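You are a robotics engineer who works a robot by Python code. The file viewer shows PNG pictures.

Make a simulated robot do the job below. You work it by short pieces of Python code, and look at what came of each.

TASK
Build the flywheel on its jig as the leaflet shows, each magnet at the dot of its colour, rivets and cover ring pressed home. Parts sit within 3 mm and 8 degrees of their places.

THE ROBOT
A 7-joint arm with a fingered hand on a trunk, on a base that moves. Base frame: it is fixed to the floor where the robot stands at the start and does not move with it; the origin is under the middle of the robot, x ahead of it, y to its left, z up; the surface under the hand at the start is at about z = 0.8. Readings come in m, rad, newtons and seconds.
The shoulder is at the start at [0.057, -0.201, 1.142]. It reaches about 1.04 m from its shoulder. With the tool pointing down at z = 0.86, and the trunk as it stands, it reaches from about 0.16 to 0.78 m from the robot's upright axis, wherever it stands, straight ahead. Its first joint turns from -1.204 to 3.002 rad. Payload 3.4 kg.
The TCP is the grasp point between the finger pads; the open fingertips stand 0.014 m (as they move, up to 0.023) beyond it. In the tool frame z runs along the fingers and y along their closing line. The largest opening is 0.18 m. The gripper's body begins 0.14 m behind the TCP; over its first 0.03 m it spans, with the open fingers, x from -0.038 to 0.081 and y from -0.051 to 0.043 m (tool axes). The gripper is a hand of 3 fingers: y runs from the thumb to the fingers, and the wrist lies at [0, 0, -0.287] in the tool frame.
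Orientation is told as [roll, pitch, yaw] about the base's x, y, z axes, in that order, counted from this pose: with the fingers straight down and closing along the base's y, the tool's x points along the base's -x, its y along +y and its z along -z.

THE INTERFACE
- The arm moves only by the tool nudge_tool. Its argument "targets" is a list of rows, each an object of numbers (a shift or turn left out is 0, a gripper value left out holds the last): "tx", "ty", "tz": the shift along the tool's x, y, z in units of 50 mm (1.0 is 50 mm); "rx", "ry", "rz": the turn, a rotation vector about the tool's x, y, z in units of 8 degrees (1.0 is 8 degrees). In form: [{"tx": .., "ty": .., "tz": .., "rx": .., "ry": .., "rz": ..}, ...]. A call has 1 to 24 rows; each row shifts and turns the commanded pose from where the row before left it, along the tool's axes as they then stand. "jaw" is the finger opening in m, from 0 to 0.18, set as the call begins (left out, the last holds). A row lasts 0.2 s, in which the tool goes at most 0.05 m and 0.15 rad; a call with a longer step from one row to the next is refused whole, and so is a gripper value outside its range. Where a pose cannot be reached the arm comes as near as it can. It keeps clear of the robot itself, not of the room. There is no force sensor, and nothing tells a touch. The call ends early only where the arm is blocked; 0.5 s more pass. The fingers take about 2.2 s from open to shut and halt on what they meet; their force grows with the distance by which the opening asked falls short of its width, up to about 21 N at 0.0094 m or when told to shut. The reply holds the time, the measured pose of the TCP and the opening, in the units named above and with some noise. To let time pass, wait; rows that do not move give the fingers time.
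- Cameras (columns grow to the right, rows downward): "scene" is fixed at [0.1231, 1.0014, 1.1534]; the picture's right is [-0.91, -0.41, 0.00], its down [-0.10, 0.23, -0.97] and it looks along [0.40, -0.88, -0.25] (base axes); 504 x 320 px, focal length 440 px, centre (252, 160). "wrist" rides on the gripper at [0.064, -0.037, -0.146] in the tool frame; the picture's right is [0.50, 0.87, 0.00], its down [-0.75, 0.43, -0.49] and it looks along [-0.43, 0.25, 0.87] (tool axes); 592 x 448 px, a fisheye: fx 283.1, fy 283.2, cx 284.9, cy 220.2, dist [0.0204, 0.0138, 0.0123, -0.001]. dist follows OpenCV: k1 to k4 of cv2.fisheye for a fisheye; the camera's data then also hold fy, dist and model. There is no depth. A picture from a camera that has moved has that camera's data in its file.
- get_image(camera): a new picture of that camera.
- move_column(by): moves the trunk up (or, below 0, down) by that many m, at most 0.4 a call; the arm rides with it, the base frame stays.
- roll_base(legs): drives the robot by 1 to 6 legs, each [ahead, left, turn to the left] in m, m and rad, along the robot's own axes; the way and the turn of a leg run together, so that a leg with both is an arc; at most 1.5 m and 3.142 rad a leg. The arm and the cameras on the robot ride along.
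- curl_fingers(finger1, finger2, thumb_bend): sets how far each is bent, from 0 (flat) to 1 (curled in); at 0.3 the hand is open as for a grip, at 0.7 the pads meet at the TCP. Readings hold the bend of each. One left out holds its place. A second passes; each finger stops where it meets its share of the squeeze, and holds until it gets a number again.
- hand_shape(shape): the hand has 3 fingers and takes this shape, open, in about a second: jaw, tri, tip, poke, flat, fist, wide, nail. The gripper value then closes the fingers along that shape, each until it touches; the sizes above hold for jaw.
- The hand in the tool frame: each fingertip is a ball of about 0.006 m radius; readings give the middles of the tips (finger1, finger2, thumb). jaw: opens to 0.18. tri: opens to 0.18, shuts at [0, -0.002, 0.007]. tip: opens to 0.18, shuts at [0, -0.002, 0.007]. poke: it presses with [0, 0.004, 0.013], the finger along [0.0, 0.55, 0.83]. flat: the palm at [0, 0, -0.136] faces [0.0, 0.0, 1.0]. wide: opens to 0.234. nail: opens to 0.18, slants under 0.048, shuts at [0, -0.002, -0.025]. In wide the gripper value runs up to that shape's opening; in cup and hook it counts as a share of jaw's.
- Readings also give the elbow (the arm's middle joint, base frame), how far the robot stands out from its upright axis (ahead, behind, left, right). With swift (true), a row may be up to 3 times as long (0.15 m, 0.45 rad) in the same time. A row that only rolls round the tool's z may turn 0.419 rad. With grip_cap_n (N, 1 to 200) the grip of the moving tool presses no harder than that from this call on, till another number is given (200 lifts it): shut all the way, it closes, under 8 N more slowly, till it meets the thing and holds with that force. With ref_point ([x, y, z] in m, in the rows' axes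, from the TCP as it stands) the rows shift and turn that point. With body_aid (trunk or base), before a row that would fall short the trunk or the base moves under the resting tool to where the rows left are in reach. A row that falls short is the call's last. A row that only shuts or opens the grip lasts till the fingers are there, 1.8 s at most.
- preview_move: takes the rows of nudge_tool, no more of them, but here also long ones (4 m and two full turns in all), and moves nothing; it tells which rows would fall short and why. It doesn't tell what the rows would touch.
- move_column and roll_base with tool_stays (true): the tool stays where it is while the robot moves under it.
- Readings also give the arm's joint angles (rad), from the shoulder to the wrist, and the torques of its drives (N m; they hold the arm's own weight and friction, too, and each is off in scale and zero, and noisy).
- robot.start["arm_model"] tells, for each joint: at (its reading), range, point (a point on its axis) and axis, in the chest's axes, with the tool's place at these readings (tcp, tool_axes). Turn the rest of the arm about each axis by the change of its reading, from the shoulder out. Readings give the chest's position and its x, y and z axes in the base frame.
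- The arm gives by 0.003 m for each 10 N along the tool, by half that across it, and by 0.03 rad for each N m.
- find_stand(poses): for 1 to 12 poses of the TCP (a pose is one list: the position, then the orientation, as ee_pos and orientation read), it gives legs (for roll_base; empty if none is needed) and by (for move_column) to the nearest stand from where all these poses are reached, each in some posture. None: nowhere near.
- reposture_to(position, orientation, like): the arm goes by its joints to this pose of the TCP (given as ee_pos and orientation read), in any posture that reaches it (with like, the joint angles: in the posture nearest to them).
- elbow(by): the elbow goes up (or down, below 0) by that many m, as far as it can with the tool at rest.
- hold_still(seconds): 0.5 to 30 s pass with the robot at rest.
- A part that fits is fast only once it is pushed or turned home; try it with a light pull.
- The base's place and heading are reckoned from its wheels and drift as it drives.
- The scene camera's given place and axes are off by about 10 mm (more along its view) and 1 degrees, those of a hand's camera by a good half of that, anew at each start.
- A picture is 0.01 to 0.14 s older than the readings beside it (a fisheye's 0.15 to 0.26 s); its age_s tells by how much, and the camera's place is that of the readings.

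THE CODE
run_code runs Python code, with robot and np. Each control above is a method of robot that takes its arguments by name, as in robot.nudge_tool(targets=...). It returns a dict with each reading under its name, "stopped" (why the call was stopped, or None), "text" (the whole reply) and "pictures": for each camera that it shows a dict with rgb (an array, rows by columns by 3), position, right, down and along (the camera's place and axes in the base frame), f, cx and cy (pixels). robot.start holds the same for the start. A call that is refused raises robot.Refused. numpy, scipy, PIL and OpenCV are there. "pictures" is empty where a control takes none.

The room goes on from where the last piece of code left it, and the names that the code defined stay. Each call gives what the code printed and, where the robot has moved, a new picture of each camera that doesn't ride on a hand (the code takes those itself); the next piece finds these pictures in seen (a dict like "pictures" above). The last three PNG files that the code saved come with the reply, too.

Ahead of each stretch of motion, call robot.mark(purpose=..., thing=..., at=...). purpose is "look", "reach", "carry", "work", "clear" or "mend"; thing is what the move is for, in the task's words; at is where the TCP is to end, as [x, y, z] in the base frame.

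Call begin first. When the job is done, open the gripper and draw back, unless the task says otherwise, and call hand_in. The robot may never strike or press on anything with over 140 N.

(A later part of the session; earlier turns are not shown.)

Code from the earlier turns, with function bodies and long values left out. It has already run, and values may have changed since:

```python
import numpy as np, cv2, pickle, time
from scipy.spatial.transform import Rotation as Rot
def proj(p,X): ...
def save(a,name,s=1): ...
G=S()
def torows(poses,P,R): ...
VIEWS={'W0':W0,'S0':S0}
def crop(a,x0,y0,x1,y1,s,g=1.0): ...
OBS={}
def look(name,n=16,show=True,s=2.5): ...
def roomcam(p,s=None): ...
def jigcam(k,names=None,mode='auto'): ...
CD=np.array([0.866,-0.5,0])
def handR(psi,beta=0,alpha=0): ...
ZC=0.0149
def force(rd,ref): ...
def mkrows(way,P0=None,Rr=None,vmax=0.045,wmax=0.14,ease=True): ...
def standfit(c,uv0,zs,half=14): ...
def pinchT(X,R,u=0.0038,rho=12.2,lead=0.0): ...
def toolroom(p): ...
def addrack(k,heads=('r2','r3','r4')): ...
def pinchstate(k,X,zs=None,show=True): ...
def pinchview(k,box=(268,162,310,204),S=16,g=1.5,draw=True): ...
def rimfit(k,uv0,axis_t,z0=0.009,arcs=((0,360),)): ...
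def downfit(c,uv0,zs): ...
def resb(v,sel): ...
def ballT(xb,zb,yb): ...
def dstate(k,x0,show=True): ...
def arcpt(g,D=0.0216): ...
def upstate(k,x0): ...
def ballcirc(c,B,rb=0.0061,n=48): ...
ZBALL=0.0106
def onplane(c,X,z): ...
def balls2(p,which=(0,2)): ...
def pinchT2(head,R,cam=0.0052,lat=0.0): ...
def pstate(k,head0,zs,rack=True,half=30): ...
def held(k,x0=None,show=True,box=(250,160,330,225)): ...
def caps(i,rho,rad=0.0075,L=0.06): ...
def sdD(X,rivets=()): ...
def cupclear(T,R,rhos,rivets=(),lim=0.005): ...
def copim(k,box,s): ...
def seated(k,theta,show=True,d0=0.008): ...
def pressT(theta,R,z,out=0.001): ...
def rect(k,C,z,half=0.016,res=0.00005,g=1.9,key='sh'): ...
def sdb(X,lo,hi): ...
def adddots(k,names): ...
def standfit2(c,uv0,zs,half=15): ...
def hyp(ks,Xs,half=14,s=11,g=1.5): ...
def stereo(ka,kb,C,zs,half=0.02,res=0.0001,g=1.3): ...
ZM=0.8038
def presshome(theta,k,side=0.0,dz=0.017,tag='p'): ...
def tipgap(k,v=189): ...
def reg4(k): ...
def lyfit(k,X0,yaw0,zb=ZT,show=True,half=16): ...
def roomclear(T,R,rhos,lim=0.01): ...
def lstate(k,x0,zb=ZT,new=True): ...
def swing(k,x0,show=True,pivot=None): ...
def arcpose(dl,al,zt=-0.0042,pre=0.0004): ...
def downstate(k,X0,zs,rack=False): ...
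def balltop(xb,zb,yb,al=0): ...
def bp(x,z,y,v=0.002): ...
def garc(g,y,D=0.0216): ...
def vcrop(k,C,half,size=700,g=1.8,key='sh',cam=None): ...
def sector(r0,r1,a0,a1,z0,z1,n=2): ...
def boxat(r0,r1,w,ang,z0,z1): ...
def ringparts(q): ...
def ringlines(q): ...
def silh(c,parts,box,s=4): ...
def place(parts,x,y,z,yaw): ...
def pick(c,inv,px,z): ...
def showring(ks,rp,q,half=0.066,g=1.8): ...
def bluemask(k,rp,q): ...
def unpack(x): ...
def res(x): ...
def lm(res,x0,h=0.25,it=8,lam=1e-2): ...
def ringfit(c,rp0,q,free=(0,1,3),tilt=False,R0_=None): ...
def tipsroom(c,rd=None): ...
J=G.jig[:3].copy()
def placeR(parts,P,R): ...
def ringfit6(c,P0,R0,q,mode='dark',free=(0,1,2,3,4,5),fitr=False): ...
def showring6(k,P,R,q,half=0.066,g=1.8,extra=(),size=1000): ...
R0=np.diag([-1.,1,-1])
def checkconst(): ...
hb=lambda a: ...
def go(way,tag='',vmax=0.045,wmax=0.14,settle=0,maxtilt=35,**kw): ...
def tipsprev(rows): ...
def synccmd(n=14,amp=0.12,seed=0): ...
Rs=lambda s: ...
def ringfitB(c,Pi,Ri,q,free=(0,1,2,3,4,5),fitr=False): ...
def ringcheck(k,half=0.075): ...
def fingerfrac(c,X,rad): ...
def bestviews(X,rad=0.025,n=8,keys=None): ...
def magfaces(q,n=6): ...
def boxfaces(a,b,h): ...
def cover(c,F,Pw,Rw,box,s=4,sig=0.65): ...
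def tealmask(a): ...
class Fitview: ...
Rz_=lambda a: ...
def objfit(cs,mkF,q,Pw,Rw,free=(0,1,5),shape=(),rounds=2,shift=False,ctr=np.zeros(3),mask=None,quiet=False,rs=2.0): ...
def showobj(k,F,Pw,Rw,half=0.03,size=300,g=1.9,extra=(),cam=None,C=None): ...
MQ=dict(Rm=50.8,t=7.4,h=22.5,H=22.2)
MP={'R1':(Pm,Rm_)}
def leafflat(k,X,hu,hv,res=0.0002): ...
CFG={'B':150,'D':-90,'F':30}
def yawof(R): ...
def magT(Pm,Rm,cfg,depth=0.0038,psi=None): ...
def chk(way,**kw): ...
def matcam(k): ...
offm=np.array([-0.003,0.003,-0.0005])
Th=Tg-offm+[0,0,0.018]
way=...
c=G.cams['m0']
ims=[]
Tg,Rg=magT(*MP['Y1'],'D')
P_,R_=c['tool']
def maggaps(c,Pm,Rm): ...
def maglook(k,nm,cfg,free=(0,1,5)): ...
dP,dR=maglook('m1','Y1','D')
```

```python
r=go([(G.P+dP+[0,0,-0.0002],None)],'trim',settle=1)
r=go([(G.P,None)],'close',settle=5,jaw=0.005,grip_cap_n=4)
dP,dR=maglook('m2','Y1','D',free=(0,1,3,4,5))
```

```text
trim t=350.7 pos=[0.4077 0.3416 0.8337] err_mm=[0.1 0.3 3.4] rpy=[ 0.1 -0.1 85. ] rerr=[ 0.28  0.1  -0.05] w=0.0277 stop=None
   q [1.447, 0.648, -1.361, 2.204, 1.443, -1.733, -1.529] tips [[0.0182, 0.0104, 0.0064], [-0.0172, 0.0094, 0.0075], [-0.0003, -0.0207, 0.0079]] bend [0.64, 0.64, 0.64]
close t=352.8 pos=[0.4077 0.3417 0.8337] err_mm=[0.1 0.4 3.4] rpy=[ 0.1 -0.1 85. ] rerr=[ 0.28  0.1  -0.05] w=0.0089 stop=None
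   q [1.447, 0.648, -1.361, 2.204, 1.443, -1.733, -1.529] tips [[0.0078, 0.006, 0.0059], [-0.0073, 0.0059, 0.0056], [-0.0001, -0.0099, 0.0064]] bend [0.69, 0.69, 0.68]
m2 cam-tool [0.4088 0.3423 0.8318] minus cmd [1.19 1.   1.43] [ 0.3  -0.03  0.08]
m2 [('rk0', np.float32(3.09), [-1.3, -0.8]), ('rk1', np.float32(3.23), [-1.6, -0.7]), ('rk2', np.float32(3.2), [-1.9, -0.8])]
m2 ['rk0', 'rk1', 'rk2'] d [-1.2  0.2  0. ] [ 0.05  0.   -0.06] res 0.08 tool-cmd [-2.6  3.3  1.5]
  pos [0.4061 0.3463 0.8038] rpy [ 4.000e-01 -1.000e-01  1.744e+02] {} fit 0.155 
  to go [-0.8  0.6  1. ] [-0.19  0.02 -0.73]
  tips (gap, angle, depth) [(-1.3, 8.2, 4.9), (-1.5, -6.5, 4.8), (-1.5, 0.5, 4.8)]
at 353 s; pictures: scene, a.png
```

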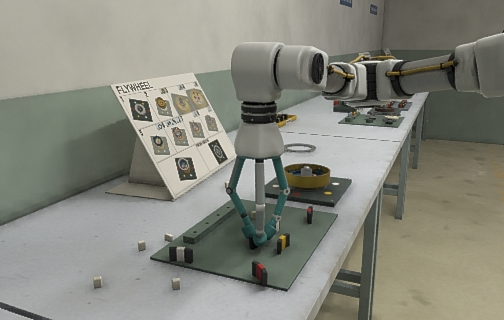

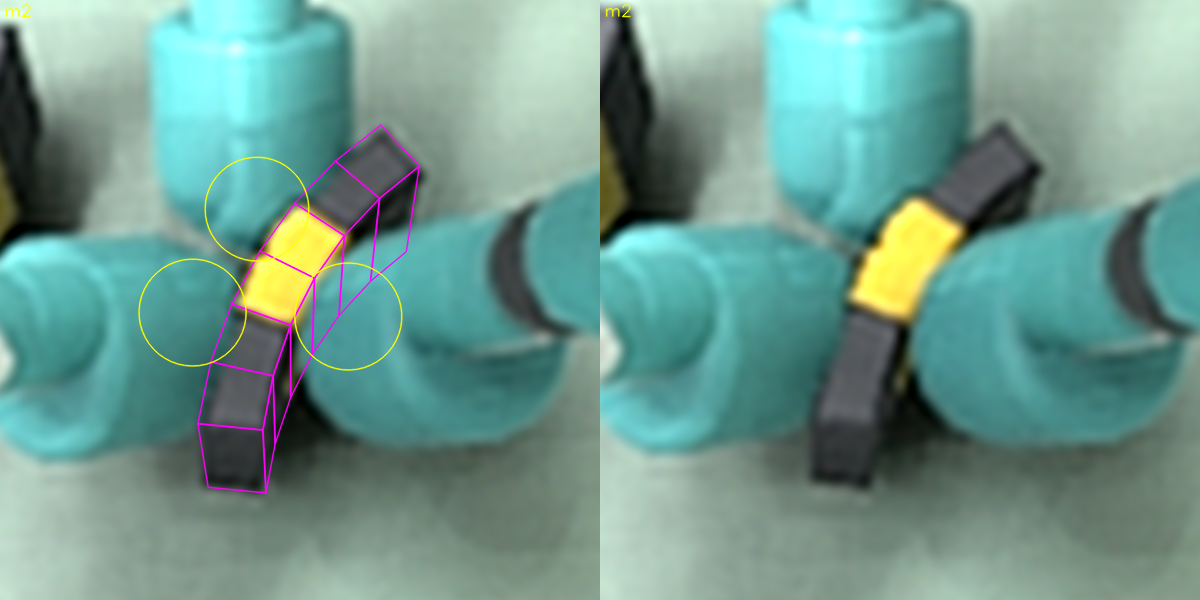

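```python
def pocket(a,zb,r=0.0509): return J+[r*np.cos(np.radians(a+0.2)),r*np.sin(np.radians(a+0.2)),zb],Rz_(a+0.2)
def inhand(c,Pm,Rm): P_,R_=c['tool']; return R_.T@(Pm-P_),R_.T@Rm
def toolfor(Pm,Rm,H): R=Rm@H[1].T; return Pm-R@H[0],R
G.H=inhand(G.cams['m2'],*MP['Y1'])
offj=np.array([-0.0032,0.0027,-0.0005])
Tp,Rp=toolfor(*pocket(150,0.0395+0.004),G.H)
robot.mark(purpose='carry',thing='yellow magnet',at=(Tp-offj-[0,0,0.016]).tolist())
r=go([(G.P+[0,0,0.008],None,0.004),(G.P+[0,0,0.032],None,0.012)],'lift',settle=3)
def heldlook(k,free=(0,1,2,3,4,5),extra=(),half=0.035,near=False):
    p=look(k,n=20,show=False); c=jigcam(k) if near else matcam(k); P_,R_=c['tool']; Pi,Ri=P_+R_@G.H[0],R_@G.H[1]
    q1,Pm,Rm=objfit([c],magfaces,MQ,Pi,Ri,rounds=2,free=free,ctr=np.array([0,0,0.018])); print('  vs expected',np.round((Pm-Pi)*1e3,1),np.degrees(Rot.from_matrix(Rm@Ri.T).as_rotvec()).round(1)); maggaps(c,Pm,Rm)
    save(np.hstack([showobj(k,magfaces(MQ),Pm,Rm,size=700,g=2.3,extra=extra,half=half),vcrop(k,Pm+Rm@[-0.0013,0,0.011],half,size=700,g=2.3)[0]]),'a.png'); return c,Pm,Rm
c,Pm,Rm=heldlook('m3')
```

```text
lift t=354.4 pos=[0.4073 0.3425 0.8658] err_mm=[-0.3  1.2  3.5] rpy=[ 0.1 -0.1 85. ] rerr=[ 0.28  0.1  -0.05] w=0.0085 stop=None
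   q [1.494, 0.642, -1.316, 2.208, 1.517, -1.773, -1.515] tips [[0.0076, 0.0063, 0.0064], [-0.0086, 0.0055, 0.0058], [-0.0001, -0.0099, 0.0064]] bend [0.69, 0.69, 0.68]
m3 cam-tool [0.4061 0.3418 0.8635] minus cmd [-1.49  0.52  1.17] [0.38 0.06 0.03]
m3 [('rk0', np.float32(3.1), [1.4, -1.6]), ('rk1', np.float32(3.12), [1.7, -1.7]), ('rk2', np.float32(3.08), [2.1, -1.8])]
m3 ['rk0', 'rk1', 'rk2'] d [0.8 1.5 0.2] [ 0.   -0.01  0.03] res 0.02 tool-cmd [-3.2  4.1  1.4]
  pos [0.4046 0.3472 0.8347] rpy [  1.2  -2.  174.4] {} fit 0.176 
  vs expected [-0.8  0.1 -1.1] [-0.7  1.8  0. ]
  tips (gap, angle, depth) [(-1.3, 8.4, 4.2), (-2.0, -7.5, 3.8), (-1.2, 0.9, 3.5)]
at 354 s; pictures: scene, a.png
```

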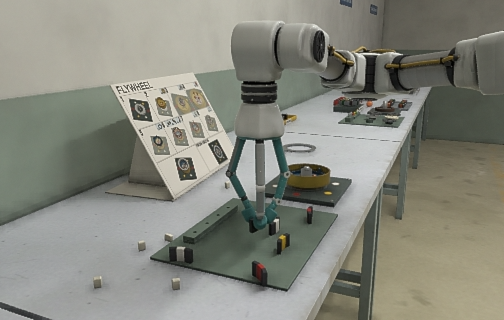

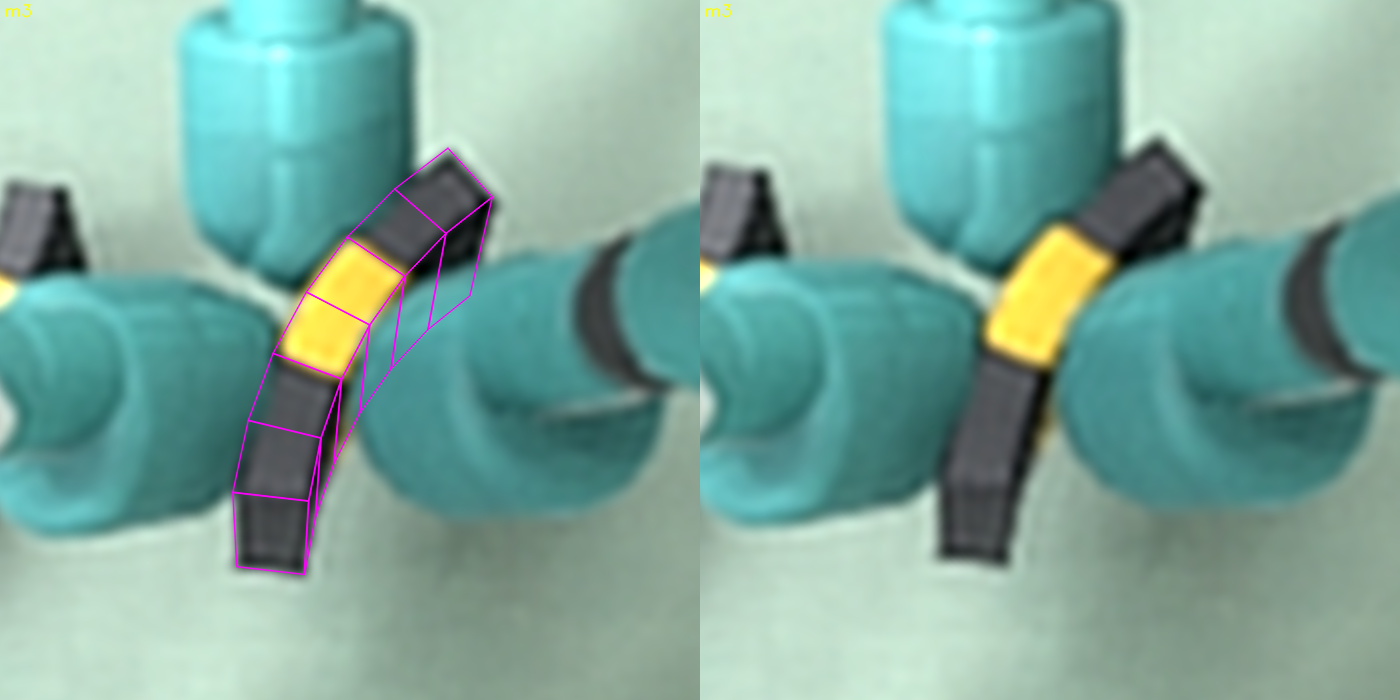

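```python
def mixH(H1,H2,s=0.5):
    ctr=np.array([0,0,0.018]); R=H1[1]@Rot.from_rotvec(Rot.from_matrix(H1[1].T@H2[1]).as_rotvec()*s).as_matrix()
    return (1-s)*(H1[0]+H1[1]@ctr)+s*(H2[0]+H2[1]@ctr)-R@ctr,R
G.H=mixH(G.H,inhand(c,Pm,Rm))
Tp,Rp=toolfor(*pocket(150,0.0395+0.003),G.H); Tc=Tp-offj
Rc=Rot.from_rotvec(np.radians([-0.35,-0.1,0.0])).as_matrix()@Rp
print(Tc,np.degrees(Rot.from_matrix(Rc@handR(60).T).as_rotvec()))
way=[(np.r_[G.P[:2]+0.3*(Tc-G.P)[:2],0.889],handR(78),0.035),(Tc+[0,0.012,0.008],Rc,0.04),(Tc,Rc,0.008)]
assert chk(way)
r=go(way,'carry',settle=4)
def pocklines(a):
    t=np.radians(np.linspace(a-40,a+40,30)); arc=lambda r,z:J+np.c_[r*np.cos(t),r*np.sin(t),0*t+z]
    L=[arc(0.055,0.0395),arc(0.0585,0.0395),arc(0.0463,ZC+0.0085)]
    for s in(-30,30):
        b=boxat(46.3,54.5,11,np.radians(a+s+0.3),2.5,8.5)*1e-3+J+[0,0,ZC]; L.append(b[[1,3,7,5,1]])
        b=boxat(44.2,46.3,7,np.radians(a+s+0.3),2.5,19)*1e-3+J+[0,0,ZC]; L.append(b[[1,3,7,5,1]])
    return L
def pockerr(a,Pm,Rm):
    Pt,Rt=pocket(a,ZC+0.0025); v=Rt.T@(Pm-Pt)*1e3; e=np.degrees(Rot.from_matrix(Rt.T@Rm).as_rotvec()); print('  bottom: radial %.1f tangential %.1f height %.1f; tilt about n %.1f, top outward %.1f, yaw %.1f'%(*v,*e)); return v,e
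c,Pm,Rm=heldlook('m4',near=True,extra=pocklines(150),half=0.045); pockerr(150,Pm,Rm); P_,R_=c['tool']; pockerr(150,P_+R_@G.H[0],R_@G.H[1])
```

```text
[0.38262624 0.0180953  0.88104668] [ 0.01227719 -1.4697627   0.93377375]
carry t=357.4 pos=[0.3831 0.0183 0.8826] err_mm=[0.5 0.2 1.6] rpy=[-1.1 -0.6 60.7] rerr=[-0.05  0.24 -0.21] w=0.0083 stop=None
   q [1.4, 1.41, -1.161, 2.251, 1.585, -1.679, -1.799] tips [[0.0076, 0.0063, 0.0064], [-0.0078, 0.0063, 0.0072], [-0.0002, -0.0093, 0.0076]] bend [0.69, 0.68, 0.68]
m4 cam-tool [0.3833 0.0177 0.8813] minus cmd [ 0.64 -0.4   0.21] [-0.15  0.1  -0.09]
m4 ['Yf', 'Wn', 'Rr'] d [-0.4  0.4  0.6] [ 0.   -0.01 -0.03] res 0.03 tool-cmd [-2.4  2.1  0.8]
  pos [0.3822 0.0196 0.8565] rpy [  1.1   1.9 150.1] {} fit 0.176 
  vs expected [ 0.  -1.7  3.1] [-1.4 -1.1  0. ]
  tips (gap, angle, depth) [(-0.9, 6.8, 7.5), (-0.6, -8.0, 7.0), (-2.4, -1.2, 7.4)]
  bottom: radial -2.0 tangential 1.8 height 29.6; tilt about n 1.1, top outward 1.9, yaw -0.1
  bottom: radial -1.1 tangential 0.3 height 26.4; tilt about n 0.4, top outward 0.3, yaw -0.1
at 357 s; pictures: scene, a.png
```

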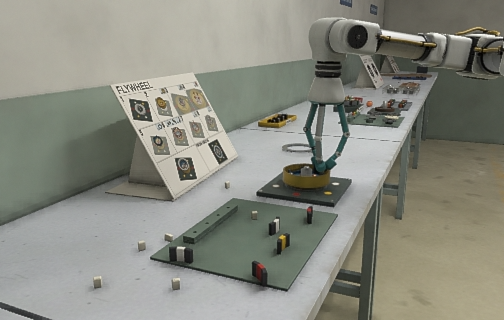

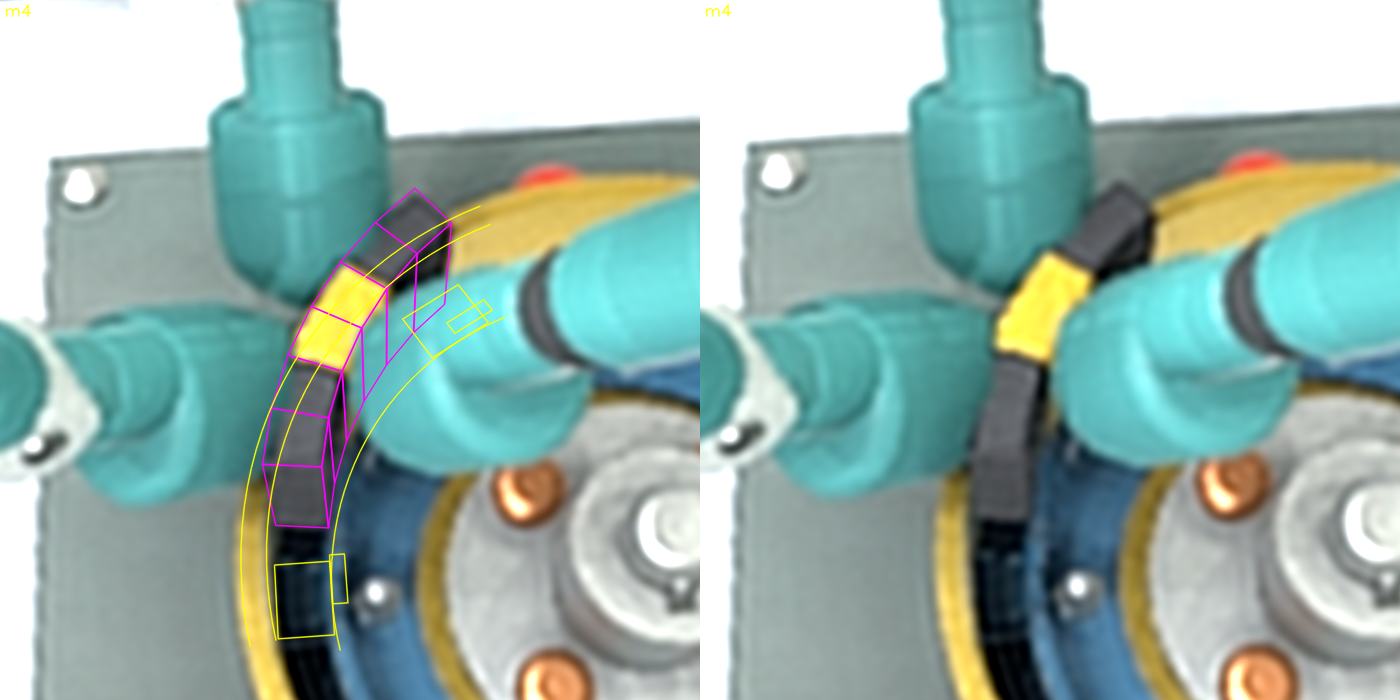

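```python
c=G.cams['m4']; P_,R_=c['tool']
q1,Pm,Rm=objfit([c],magfaces,MQ,P_+R_@G.H[0],R_@G.H[1],rounds=2,free=(0,1,5)); v,e=pockerr(150,Pm,Rm)
Pt,Rt=pocket(150,0)
def ballsrim(c,dP=np.zeros(3)):
    out=[]
    for t in tipsroom(c):
        d=t+dP-J; r=np.hypot(d[0],d[1]); dr=max(0.055-r,r-0.0585,0); out.append(round((np.hypot(dr,max(d[2]-0.0395,0))-0.0061)*1e3,1))
    return out
dP=-Rt@np.array([v[0]+0.2,v[1],0])*1e-3; dP[2]=-(v[2]-14.5)*1e-3
print(dP,ballsrim(c,dP))
ref=G.last
r=go([(G.P+dP*[1,1,0]+[0,0,-0.002],None),(G.P+dP,None,0.004)],'in',settle=3); print(force(G.last,ref))
c,Pm,Rm=heldlook('m5',free=(0,1,5),near=True,extra=pocklines(150),half=0.045); v,e=pockerr(150,Pm,Rm); print(ballsrim(c))
```

```text
pos [0.3821 0.0215 0.8534] rpy [  0.4   0.3 149.8] {} fit 0.217 
  bottom: radial -0.9 tangential 0.3 height 26.4; tilt about n 0.4, top outward 0.3, yaw -0.4
[-0.00046842  0.00065809 -0.01193107] [np.float64(4.0), np.float64(4.1), np.float64(9.9)]
in t=358.9 pos=[0.3827 0.0189 0.8694] err_mm=[0.5 0.1 0.3] rpy=[-1.2 -1.3 60.9] rerr=[ 0.54 -0.22 -0.04] w=0.0083 stop=None
   q [1.374, 1.421, -1.171, 2.257, 1.567, -1.639, -1.806] tips [[0.0076, 0.0063, 0.0064], [-0.0078, 0.0063, 0.0072], [-0.0002, -0.0093, 0.0076]] bend [0.69, 0.69, 0.68]
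[0.1 0.1 0.3]
m5 cam-tool [0.3818 0.0197 0.8678] minus cmd [-0.4   0.98 -1.31] [ 0.66 -0.11 -0.07]
m5 ['Yf', 'Wn', 'Rr'] d [ 0.1 -0.7  1.4] [-0.01 -0.01 -0.04] res 0.05 tool-cmd [-2.9  2.4  0.1]
  pos [0.3812 0.0228 0.8407] rpy [ -0.4   0.  149.7] {} fit 0.254 
  vs expected [-0.2  0.1  0. ] [-0.   0.  -0.4]
  tips (gap, angle, depth) [(-1.4, 8.3, 4.5), (-1.3, -6.7, 4.3), (-1.7, 0.5, 4.1)]
  bottom: radial 0.5 tangential -0.4 height 13.8; tilt about n -0.4, top outward 0.0, yaw -0.5
[np.float64(3.2), np.float64(3.6), np.float64(8.9)]
at 359 s; pictures: scene, a.png
```

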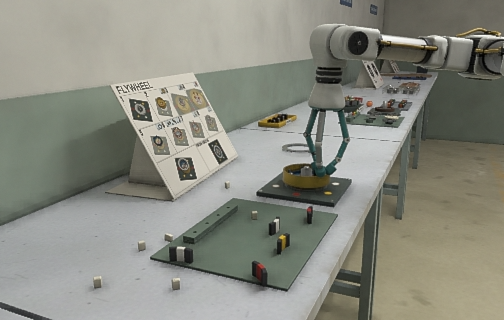

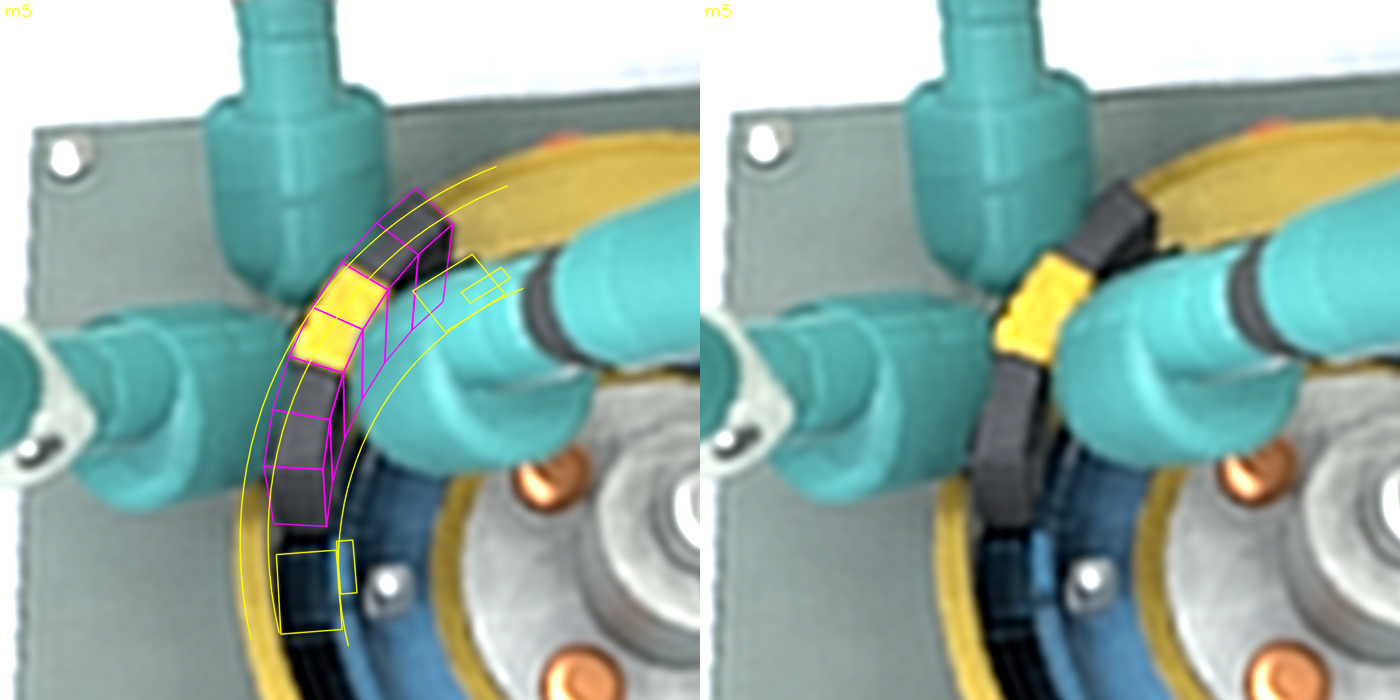

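```python
dP=-Rt@np.array([v[0]-0.2,v[1],0])*1e-3; dP[2]=-0.0029
r=go([(G.P+dP,None)],'in',settle=2); print(force(G.last,ref))
robot.mark(purpose='clear',thing='yellow magnet',at=(G.P+[0,0,0.015]).tolist())
r=go([(G.P,None)],'open',settle=3,jaw=0.028,grip_cap_n=8)
def seated(k,a,half=0.045):
    p=look(k,n=20,show=False); c=jigcam(k); Pt,Rt=pocket(a,ZC+0.0025)
    save(np.hstack([showobj(k,magfaces(MQ),Pt,Rt,size=700,g=2.3,extra=pocklines(a),half=half),vcrop(k,Pt+Rt@[-0.0013,0,0.011],half,size=700,g=2.3)[0]]),'a.png'); return c
c=seated('m6',150)
```

```text
in t=359.6 pos=[0.3832 0.0194 0.8671] err_mm=[1.  1.1 0.9] rpy=[-1.2 -1.4 60.9] rerr=[ 0.59 -0.25 -0.04] w=0.0083 stop=None
   q [1.368, 1.422, -1.175, 2.257, 1.562, -1.632, -1.808] tips [[0.0076, 0.0063, 0.0064], [-0.0078, 0.0063, 0.0072], [-0.0002, -0.0093, 0.0076]] bend [0.69, 0.69, 0.68]
[0.  0.5 0.9]
open t=361.4 pos=[0.3837 0.0191 0.8667] err_mm=[1.5 0.8 0.5] rpy=[-1.2 -1.4 60.9] rerr=[ 0.59 -0.25 -0.04] w=0.0286 stop=None
   q [1.367, 1.422, -1.175, 2.255, 1.56, -1.632, -1.808] tips [[0.0169, 0.0101, 0.0074], [-0.0168, 0.011, 0.0073], [0.0007, -0.0205, 0.0068]] bend [0.64, 0.64, 0.64]
m6 cam-tool [0.3815 0.0197 0.8652] minus cmd [-0.71  1.47 -1.06] [ 0.62 -0.11 -0.12]
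m6 ['Yf', 'Wn', 'Rr'] d [ 0.5 -0.9  0.8] [-0.01 -0.01 -0.  ] res 0.02 tool-cmd [-2.8  2.7 -0.3]
at 361 s; pictures: scene, a.png
```

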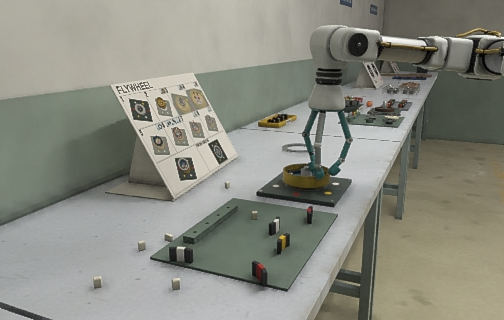

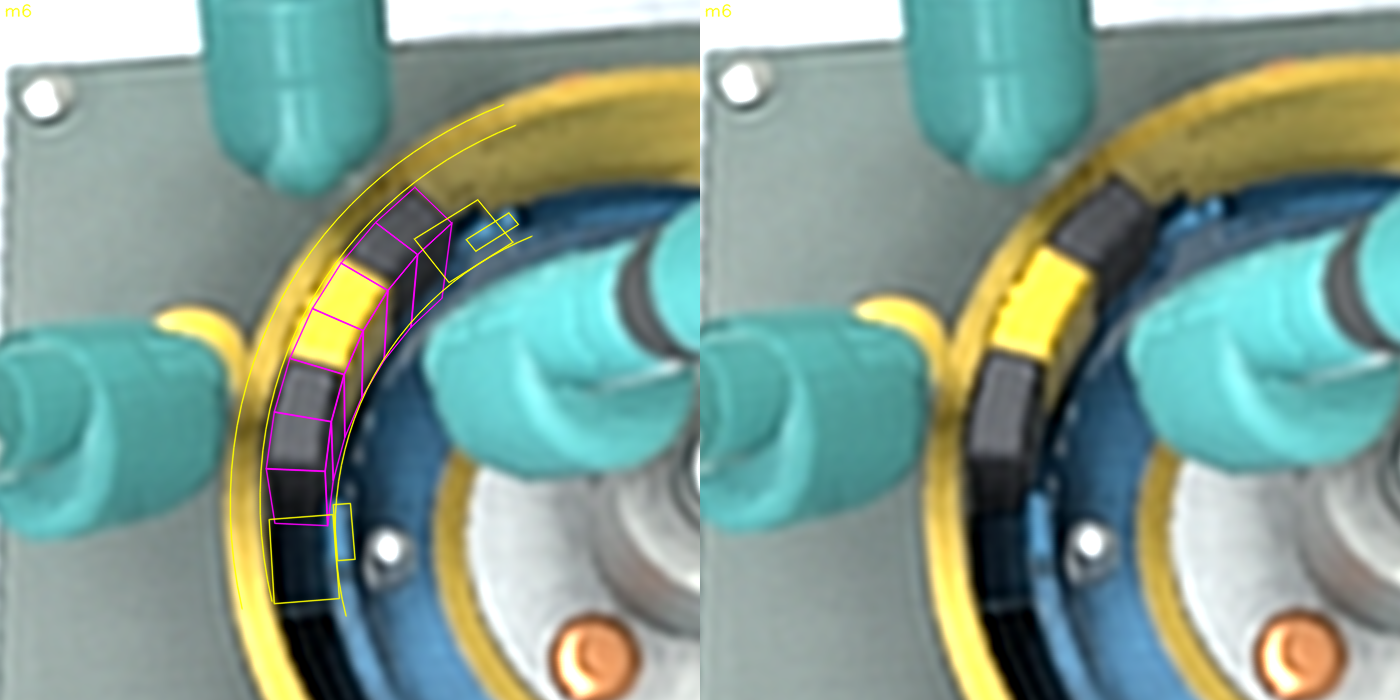

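```python
def psiof(R): return yawof(R@R0.T)
def unwrap(p,near): return p+360*np.round((near-p)/360)
G.psi=60.9; G.offm=np.array([-0.0025,0.0036,0.0015]); G.offj=np.array([-0.0028,0.0025,0.0])
def arcway(P1,R1,psi1,zc,vmax=0.045,lead=0.02,fin=0.015):
    """up, across at height zc with the hand turning, and down to P1, with rounded corners"""
    A=G.P.copy(); d=P1[:2]-A[:2]; L=np.linalg.norm(d); u=d/L; dpsi=psi1-G.psi
    n=int(np.ceil(max(L/vmax,abs(np.radians(dpsi))/0.14)))+1; way=[]
    tilt0=G.R@handR(G.psi).T; tilt1=R1@handR(psi1).T; sl=Rot.from_matrix(tilt1@tilt0.T).as_rotvec()
    ss=np.linspace(0,1,n+2)[1:]; ss=0.6*ss+0.4*(3*ss**2-2*ss**3)
    for s in ss:
        z=zc+(A[2]-zc)*max(0,1-s*L/lead)**2+(P1[2]-zc)*max(0,1-(1-s)*L/(lead*2))**2
        way.append((np.r_[A[:2]+d*s,z],Rot.from_rotvec(sl*s).as_matrix()@tilt0@handR(G.psi+dpsi*s),0.049,0.148))
    return way
def tomag(nm,cfg,psi_near,thing,k):
    Tg,Rg=magT(*MP[nm],cfg); psi=unwrap(psiof(Rg),psi_near); Th=Tg-G.offm+[0,0,0.017]
    robot.mark(purpose='reach',thing=thing,at=(Tg-G.offm).tolist())
    P_sv=G.P.copy(); G.P=G.P+[0,0,0.010]; way=[(G.P.copy(),G.R.copy(),0.010)]+arcway(Th,Rg,psi,0.884); G.P=P_sv
    assert chk(way); r=go(way,'reach',settle=4); G.psi=psi; assert not r['stopped']
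    return maglook(k,nm,cfg)
dP,dR=tomag('Y2','F',25,'yellow magnet','m7')
save(crop(VIEWS['m7']['sh'],0,0,592,448,2,1.3),'b.png')
```

```text
reach t=364.5 pos=[0.3664 0.3368 0.8521] err_mm=[ 0.5 -0.2  3.8] rpy=[ 0.2 -0.1 25.6] rerr=[ 0.26 -0.    0.1 ] w=0.0286 stop=None
   q [1.47, 0.686, -1.339, 2.344, 1.503, -1.754, -0.386] tips [[0.0169, 0.0101, 0.0074], [-0.0168, 0.011, 0.0073], [0.0007, -0.0205, 0.0068]] bend [0.64, 0.64, 0.64]
m7 cam-tool [0.3653 0.3378 0.8506] minus cmd [-0.68  0.79  2.3 ] [ 0.25 -0.05  0.08]
m7 [('rk1', np.float32(3.07), [4.8, 2.0]), ('rk2', np.float32(2.86), [-1.5, 0.0]), ('rk3', np.float32(2.84), [-1.2, 0.2])]
m7 ['rk1', 'rk2', 'rk3'] d [ 4.3 -0.4 -4.8] [ 0.03  0.03 -0.04] res 4.24 tool-cmd [ 1.   2.5 -2.5]
  pos [0.3617 0.3387 0.8038] rpy [  0.    0.  -11.3] {} fit 0.573 
  to go [ -3.7  -2.4 -13. ] [-0.28  0.03 -6.84]
  tips (gap, angle, depth) [(4.3, 1.8, -9.2), (6.6, 19.3, -9.3), (9.1, -11.3, -9.1)]
at 365 s; pictures: scene, a.png, b.png
```

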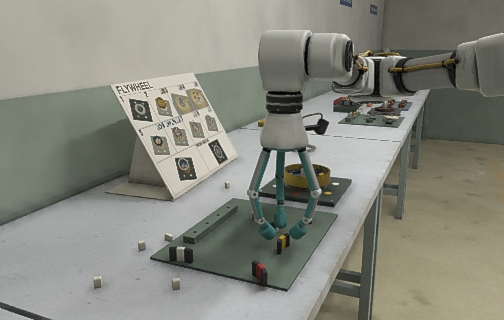

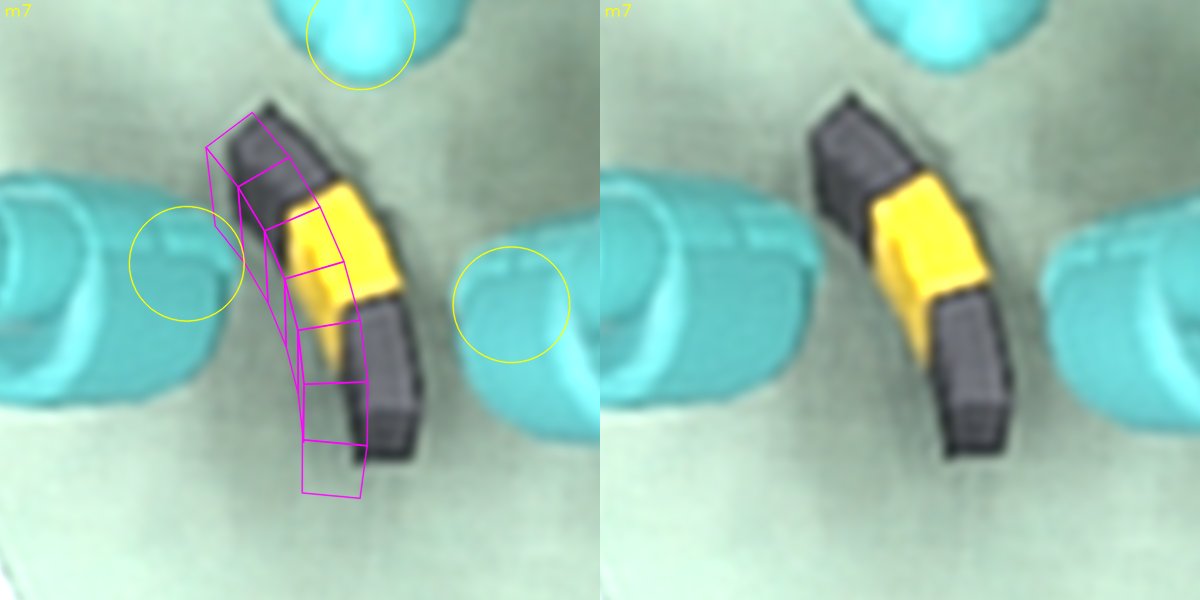

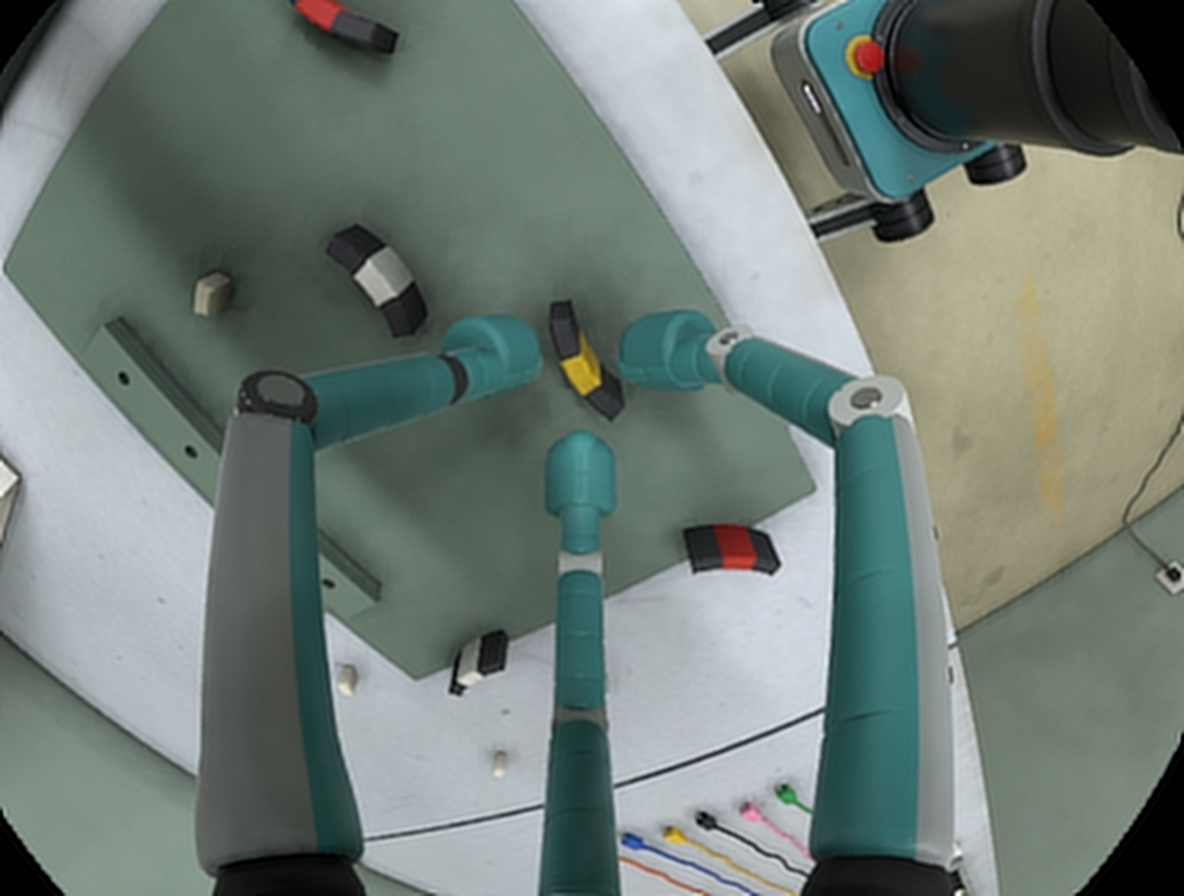

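```python
def matcam(k):
    p=VIEWS[k]
    try: addrack(k,())
    except Exception as e: print('rack',e)
    c0=roomcam(p)
    for key in [key for key in OBS if key[0]==k and key[1].startswith('rk')]:
        uv=OBS[key]; a=p['fl'][int(uv[1])-7:int(uv[1])+8,int(uv[0])-7:int(uv[0])+8].mean(-1); border=np.r_[a[0],a[-1],a[:,0],a[:,-1]]
        if np.abs(uv-proj(c0,G.pts[key[1]])).max()>3.2 or a[6:9,6:9].mean()>0.6*np.median(border): del OBS[key]
    try: return jigcam(k)
    except Exception as e:
        c=roomcam(p); c['tool']=toolroom(p); G.cams[k]=c; print(k,'no known points; tool-cmd',np.round((c['tool'][0]-p['cmd'][0])*1e3,1)); return c
def magfit(k,nm,cfg,free=(0,1,5)):
    c=matcam(k); q1,Pm,Rm=objfit([c],magfaces,MQ,*MP[nm],rounds=2,free=free); print('  moved',np.round((Pm-MP[nm][0])*1e3,1)); MP[nm]=(Pm,Rm)
    Tg,Rg=magT(Pm,Rm,cfg); P_,R_=c['tool']; print('  to go',np.round((Tg-P_)*1e3,1),np.degrees(Rot.from_matrix(Rg@R_.T).as_rotvec()).round(2)); maggaps(c,Pm,Rm)
    save(np.hstack([showobj(k,magfaces(MQ),Pm,Rm,size=500,g=2.5,extra=[ballcirc(c,t) for t in tipsroom(c)],half=0.035),vcrop(k,Pm+[0,0,0.011],0.035,size=500,g=2.5)[0]]),'a.png')
    return Tg-P_,Rg@R_.T
def maglook(k,nm,cfg,free=(0,1,5)):
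    look(k,n=16,show=False); return magfit(k,nm,cfg,free)
MP['Y2']=(np.r_[0.3617,0.342,ZM],Rz_(-4.5))
dP,dR=magfit('m7','Y2','F')
ims=[]
for nm in('W1','R2','W2'):
    q1,Pm,Rm=objfit([G.cams['m7']],magfaces,MQ,*MP[nm],rounds=2); print(nm,np.round((Pm-MP[nm][0])*1e3,1)); MP[nm]=(Pm,Rm); ims.append(showobj('m7',magfaces(MQ),Pm,Rm,size=350))
save(np.hstack(ims),'b.png')
```

```text
m7 [('rk1', np.float32(3.07), [4.8, 2.0]), ('rk2', np.float32(2.86), [-1.5, 0.0]), ('rk3', np.float32(2.84), [-1.2, 0.2])]
m7 ['rk2', 'rk3'] d [-1.4  0.9  0. ] [-0.  0.  0.] res 0.08 tool-cmd [-4.7  3.7  2.3]
  pos [0.3619 0.3425 0.8038] rpy [ 0.   0.  -4.1] {} fit 0.195 
  moved [0.2 0.5 0. ]
  to go [  2.4   0.3 -17.8] [-0.25  0.04  0.32]
  tips (gap, angle, depth) [(9.9, -0.1, -14.0), (2.2, 16.1, -14.1), (3.0, -17.1, -13.9)]
  pos [0.3981 0.2771 0.8038] rpy [  0.    0.  178.6] {} fit 0.263 
W1 [0.3 0.1 0. ]
  pos [0.3544 0.4517 0.8038] rpy [   0.     0.  -130.1] {} fit 0.231 
R2 [-0.4 -0.2  0. ]
  pos [0.5017 0.4495 0.8038] rpy [  0.    0.  -80.2] {} fit 0.357 
W2 [1.6 0.6 0. ]
at 365 s; pictures: a.png, b.png
```

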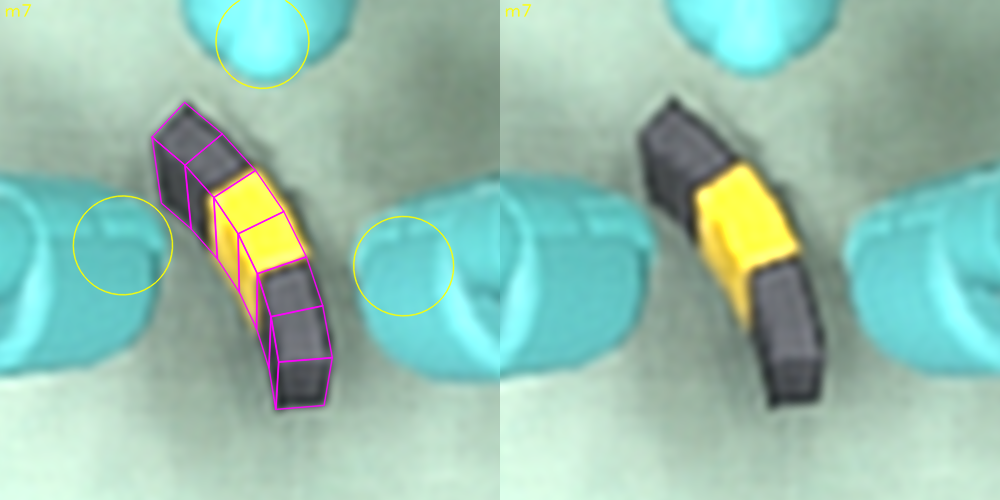

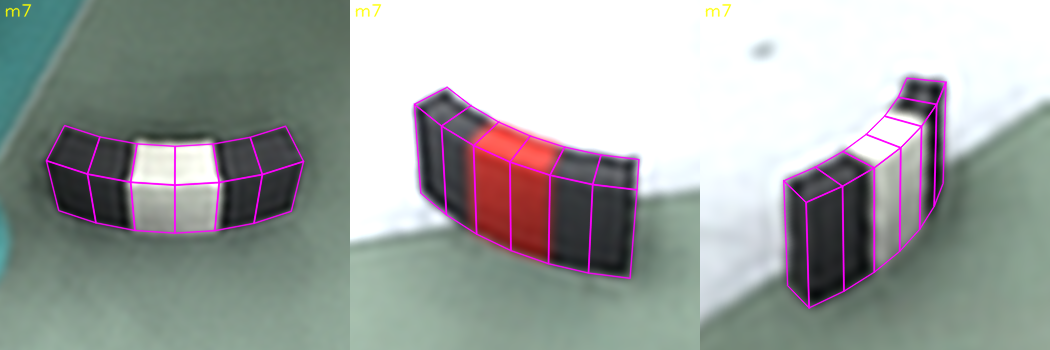

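```python
def magT(Pm,Rm,cfg,depth=0.0038,psi=None):
    R=handR(yawof(Rm)+CFG[cfg]); C=Pm+Rm[:,0]*0.0021+[0,0,MQ['H']*1e-3-depth]
    return C-R@(-CD*0.0015+[0,0,ZBALL]),R
Tg,Rg=magT(*MP['Y2'],'F'); P_,R_=G.cams['m7']['tool']; dP,dR=Tg-P_,Rg@R_.T
r=go([(G.P+dP*[1,1,0.35],dR@G.R,0.008),(G.P+dP,dR@G.R,0.008)],'down',settle=3)
dP,dR=maglook('m8','Y2','F')
```

```text
down t=365.8 pos=[0.3686 0.3384 0.8329] err_mm=[0.7 1.1 2.4] rpy=[ 0.2 -0.1 25.5] rerr=[ 0.51 -0.05 -0.33] w=0.0286 stop=None
   q [1.44, 0.686, -1.363, 2.334, 1.452, -1.737, -0.398] tips [[0.0169, 0.0101, 0.0074], [-0.0168, 0.011, 0.0073], [0.0007, -0.0205, 0.0068]] bend [0.64, 0.64, 0.64]
m8 cam-tool [0.3676 0.3387 0.8322] minus cmd [-0.23  1.37  1.68] [ 0.52 -0.16 -0.22]
m8 [('rk1', np.float32(3.34), [-1.9, -1.6]), ('rk2', np.float32(2.91), [-1.7, -0.3]), ('rk3', np.float32(2.84), [-1.4, -0.1])]
m8 ['rk2', 'rk3'] d [-1.4  1.1  0. ] [-0.01  0.    0.01] res 0.1 tool-cmd [-4.2  4.6  1.7]
  pos [0.3619 0.3425 0.8038] rpy [ 0.   0.  -3.9] {} fit 0.208 
  moved [0. 0. 0.]
  to go [-0.5 -0.8  0.6] [-0.26  0.11  0.46]
  tips (gap, angle, depth) [(7.5, 2.3, 4.4), (4.9, 16.7, 4.3), (4.8, -15.4, 4.5)]
at 366 s; pictures: scene, a.png
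```

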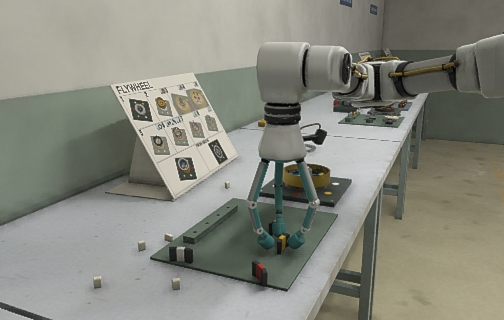

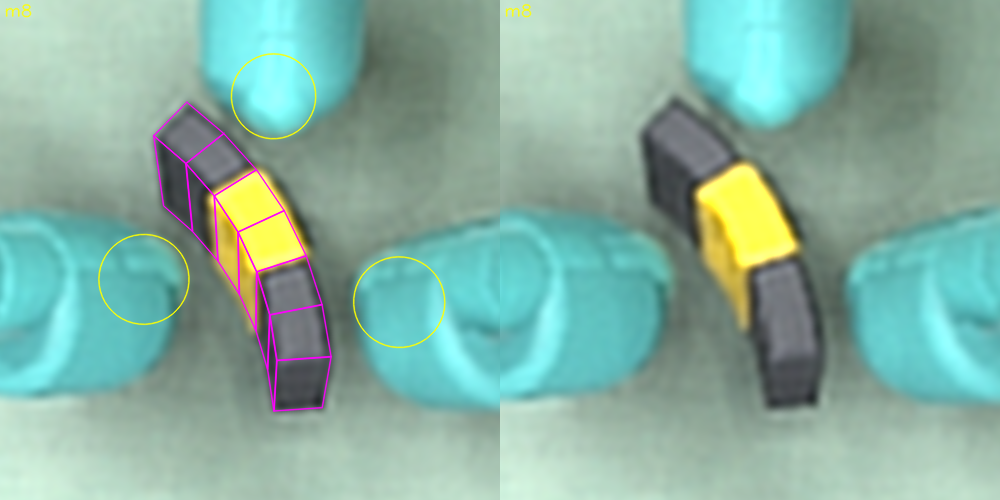

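```python
def grip(k,nm,cfg,dP):
    r=go([(G.P+dP*[1,1,0.5],None)],'close',settle=5,jaw=0.005,grip_cap_n=4)
    sv=MP[nm]; maglook(k,nm,cfg,free=(0,1,3,4,5)); c=G.cams[k]
    q1,Pm,Rm=objfit([c],magfaces,MQ,*sv,rounds=2); G.H=inhand(c,Pm,Rm); MP[nm]=(Pm,Rm)
grip('m9','Y2','F',dP)
```

```text
close t=367.8 pos=[0.3679 0.3368 0.8335] err_mm=[0.5 0.3 2.7] rpy=[ 0.2 -0.1 25.7] rerr=[ 0.51 -0.04 -0.16] w=0.0107 stop=None
   q [1.44, 0.688, -1.363, 2.337, 1.454, -1.737, -0.398] tips [[0.0102, 0.0062, 0.007], [-0.0075, 0.0043, 0.0072], [-0.0004, -0.0104, 0.0065]] bend [0.68, 0.69, 0.67]
m9 cam-tool [0.3667 0.3371 0.8312] minus cmd [-0.71  0.59  0.43] [ 0.55 -0.03 -0.2 ]
m9 [('rk1', np.float32(2.98), [1.7, 0.7]), ('rk2', np.float32(2.85), [-0.4, -1.5]), ('rk3', np.float32(2.87), [-0.1, -1.3])]
m9 ['rk2', 'rk3'] d [-0.3  1.1  1. ] [-0.   -0.02  0.01] res 0.08 tool-cmd [-3.6  3.8  1.5]
  pos [0.3619 0.3421 0.8038] rpy [ 0.2 -0.1 -2.6] {} fit 0.125 
  moved [ 0.  -0.4  0. ]
  to go [-0.5  0.5  0.5] [-0.3   0.01  1.78]
  tips (gap, angle, depth) [(-0.4, 0.4, 4.3), (-1.9, 6.9, 4.3), (-0.9, -9.0, 4.4)]
  pos [0.3619 0.342  0.8038] rpy [ 0.   0.  -2.5] {} fit 0.124
at 368 s; pictures: scene, a.png
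```

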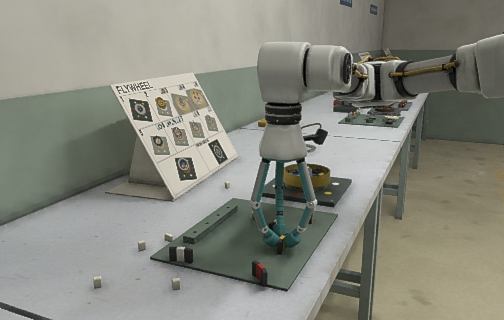

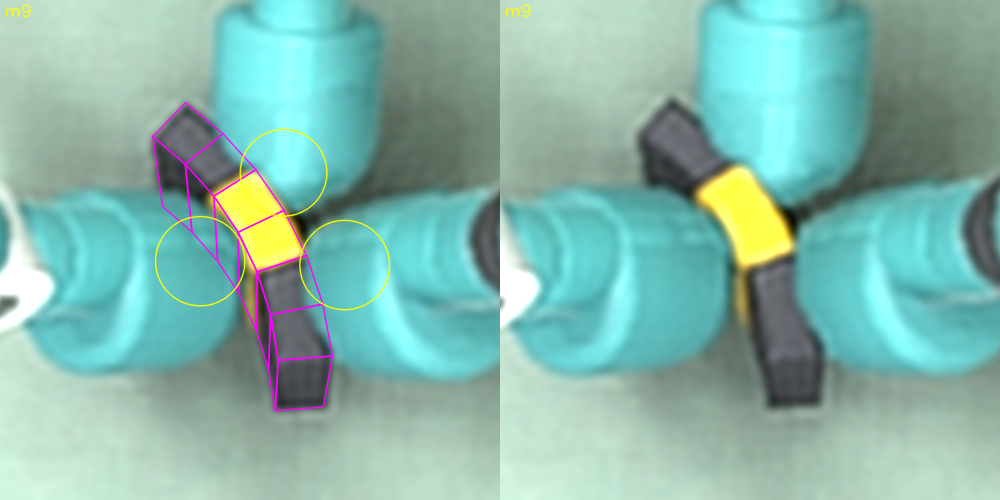

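```python
Tp,Rp=toolfor(*pocket(-30,0.0395+0.003),G.H)
robot.mark(purpose='carry',thing='yellow magnet',at=(Tp-G.offj-[0,0,0.015]).tolist())
r=go([(G.P+[0,0,0.008],None,0.004),(G.P+[0,0,0.03],None,0.012)],'lift',settle=3)
c,Pm,Rm=heldlook('m10',free=(0,1,3,4,5))
```

```text
lift t=369.3 pos=[0.3667 0.3372 0.864 ] err_mm=[-0.7  0.7  3.2] rpy=[ 0.2 -0.2 25.7] rerr=[ 0.56 -0.15 -0.16] w=0.0106 stop=None
   q [1.487, 0.682, -1.316, 2.339, 1.534, -1.77, -0.384] tips [[0.0102, 0.0062, 0.007], [-0.0075, 0.0043, 0.0072], [-0.0004, -0.0104, 0.0065]] bend [0.68, 0.69, 0.67]
m10 cam-tool [0.3673 0.3387 0.8622] minus cmd [-0.09  2.22  1.42] [ 0.52 -0.08 -0.31]
m10 [('rk1', np.float32(2.81), [-1.5, -2.6]), ('rk2', np.float32(2.83), [-0.4, -0.1]), ('rk3', np.float32(2.8), [-0.2, 0.1])]
m10 ['rk2', 'rk3'] d [-0.7  0.3  0.4] [-0. -0. -0.] res 0.06 tool-cmd [-3.4  4.6  1.8]
  pos [0.362  0.3428 0.8341] rpy [-0.4 -0.  -1.2] {} fit 0.133 
  vs expected [-0.2 -0.   0. ] [-0.3  0.   1.5]
  tips (gap, angle, depth) [(-0.6, 0.7, 4.3), (-1.5, 6.6, 4.3), (-0.9, -9.3, 4.4)]
at 369 s; pictures: scene, a.png
```

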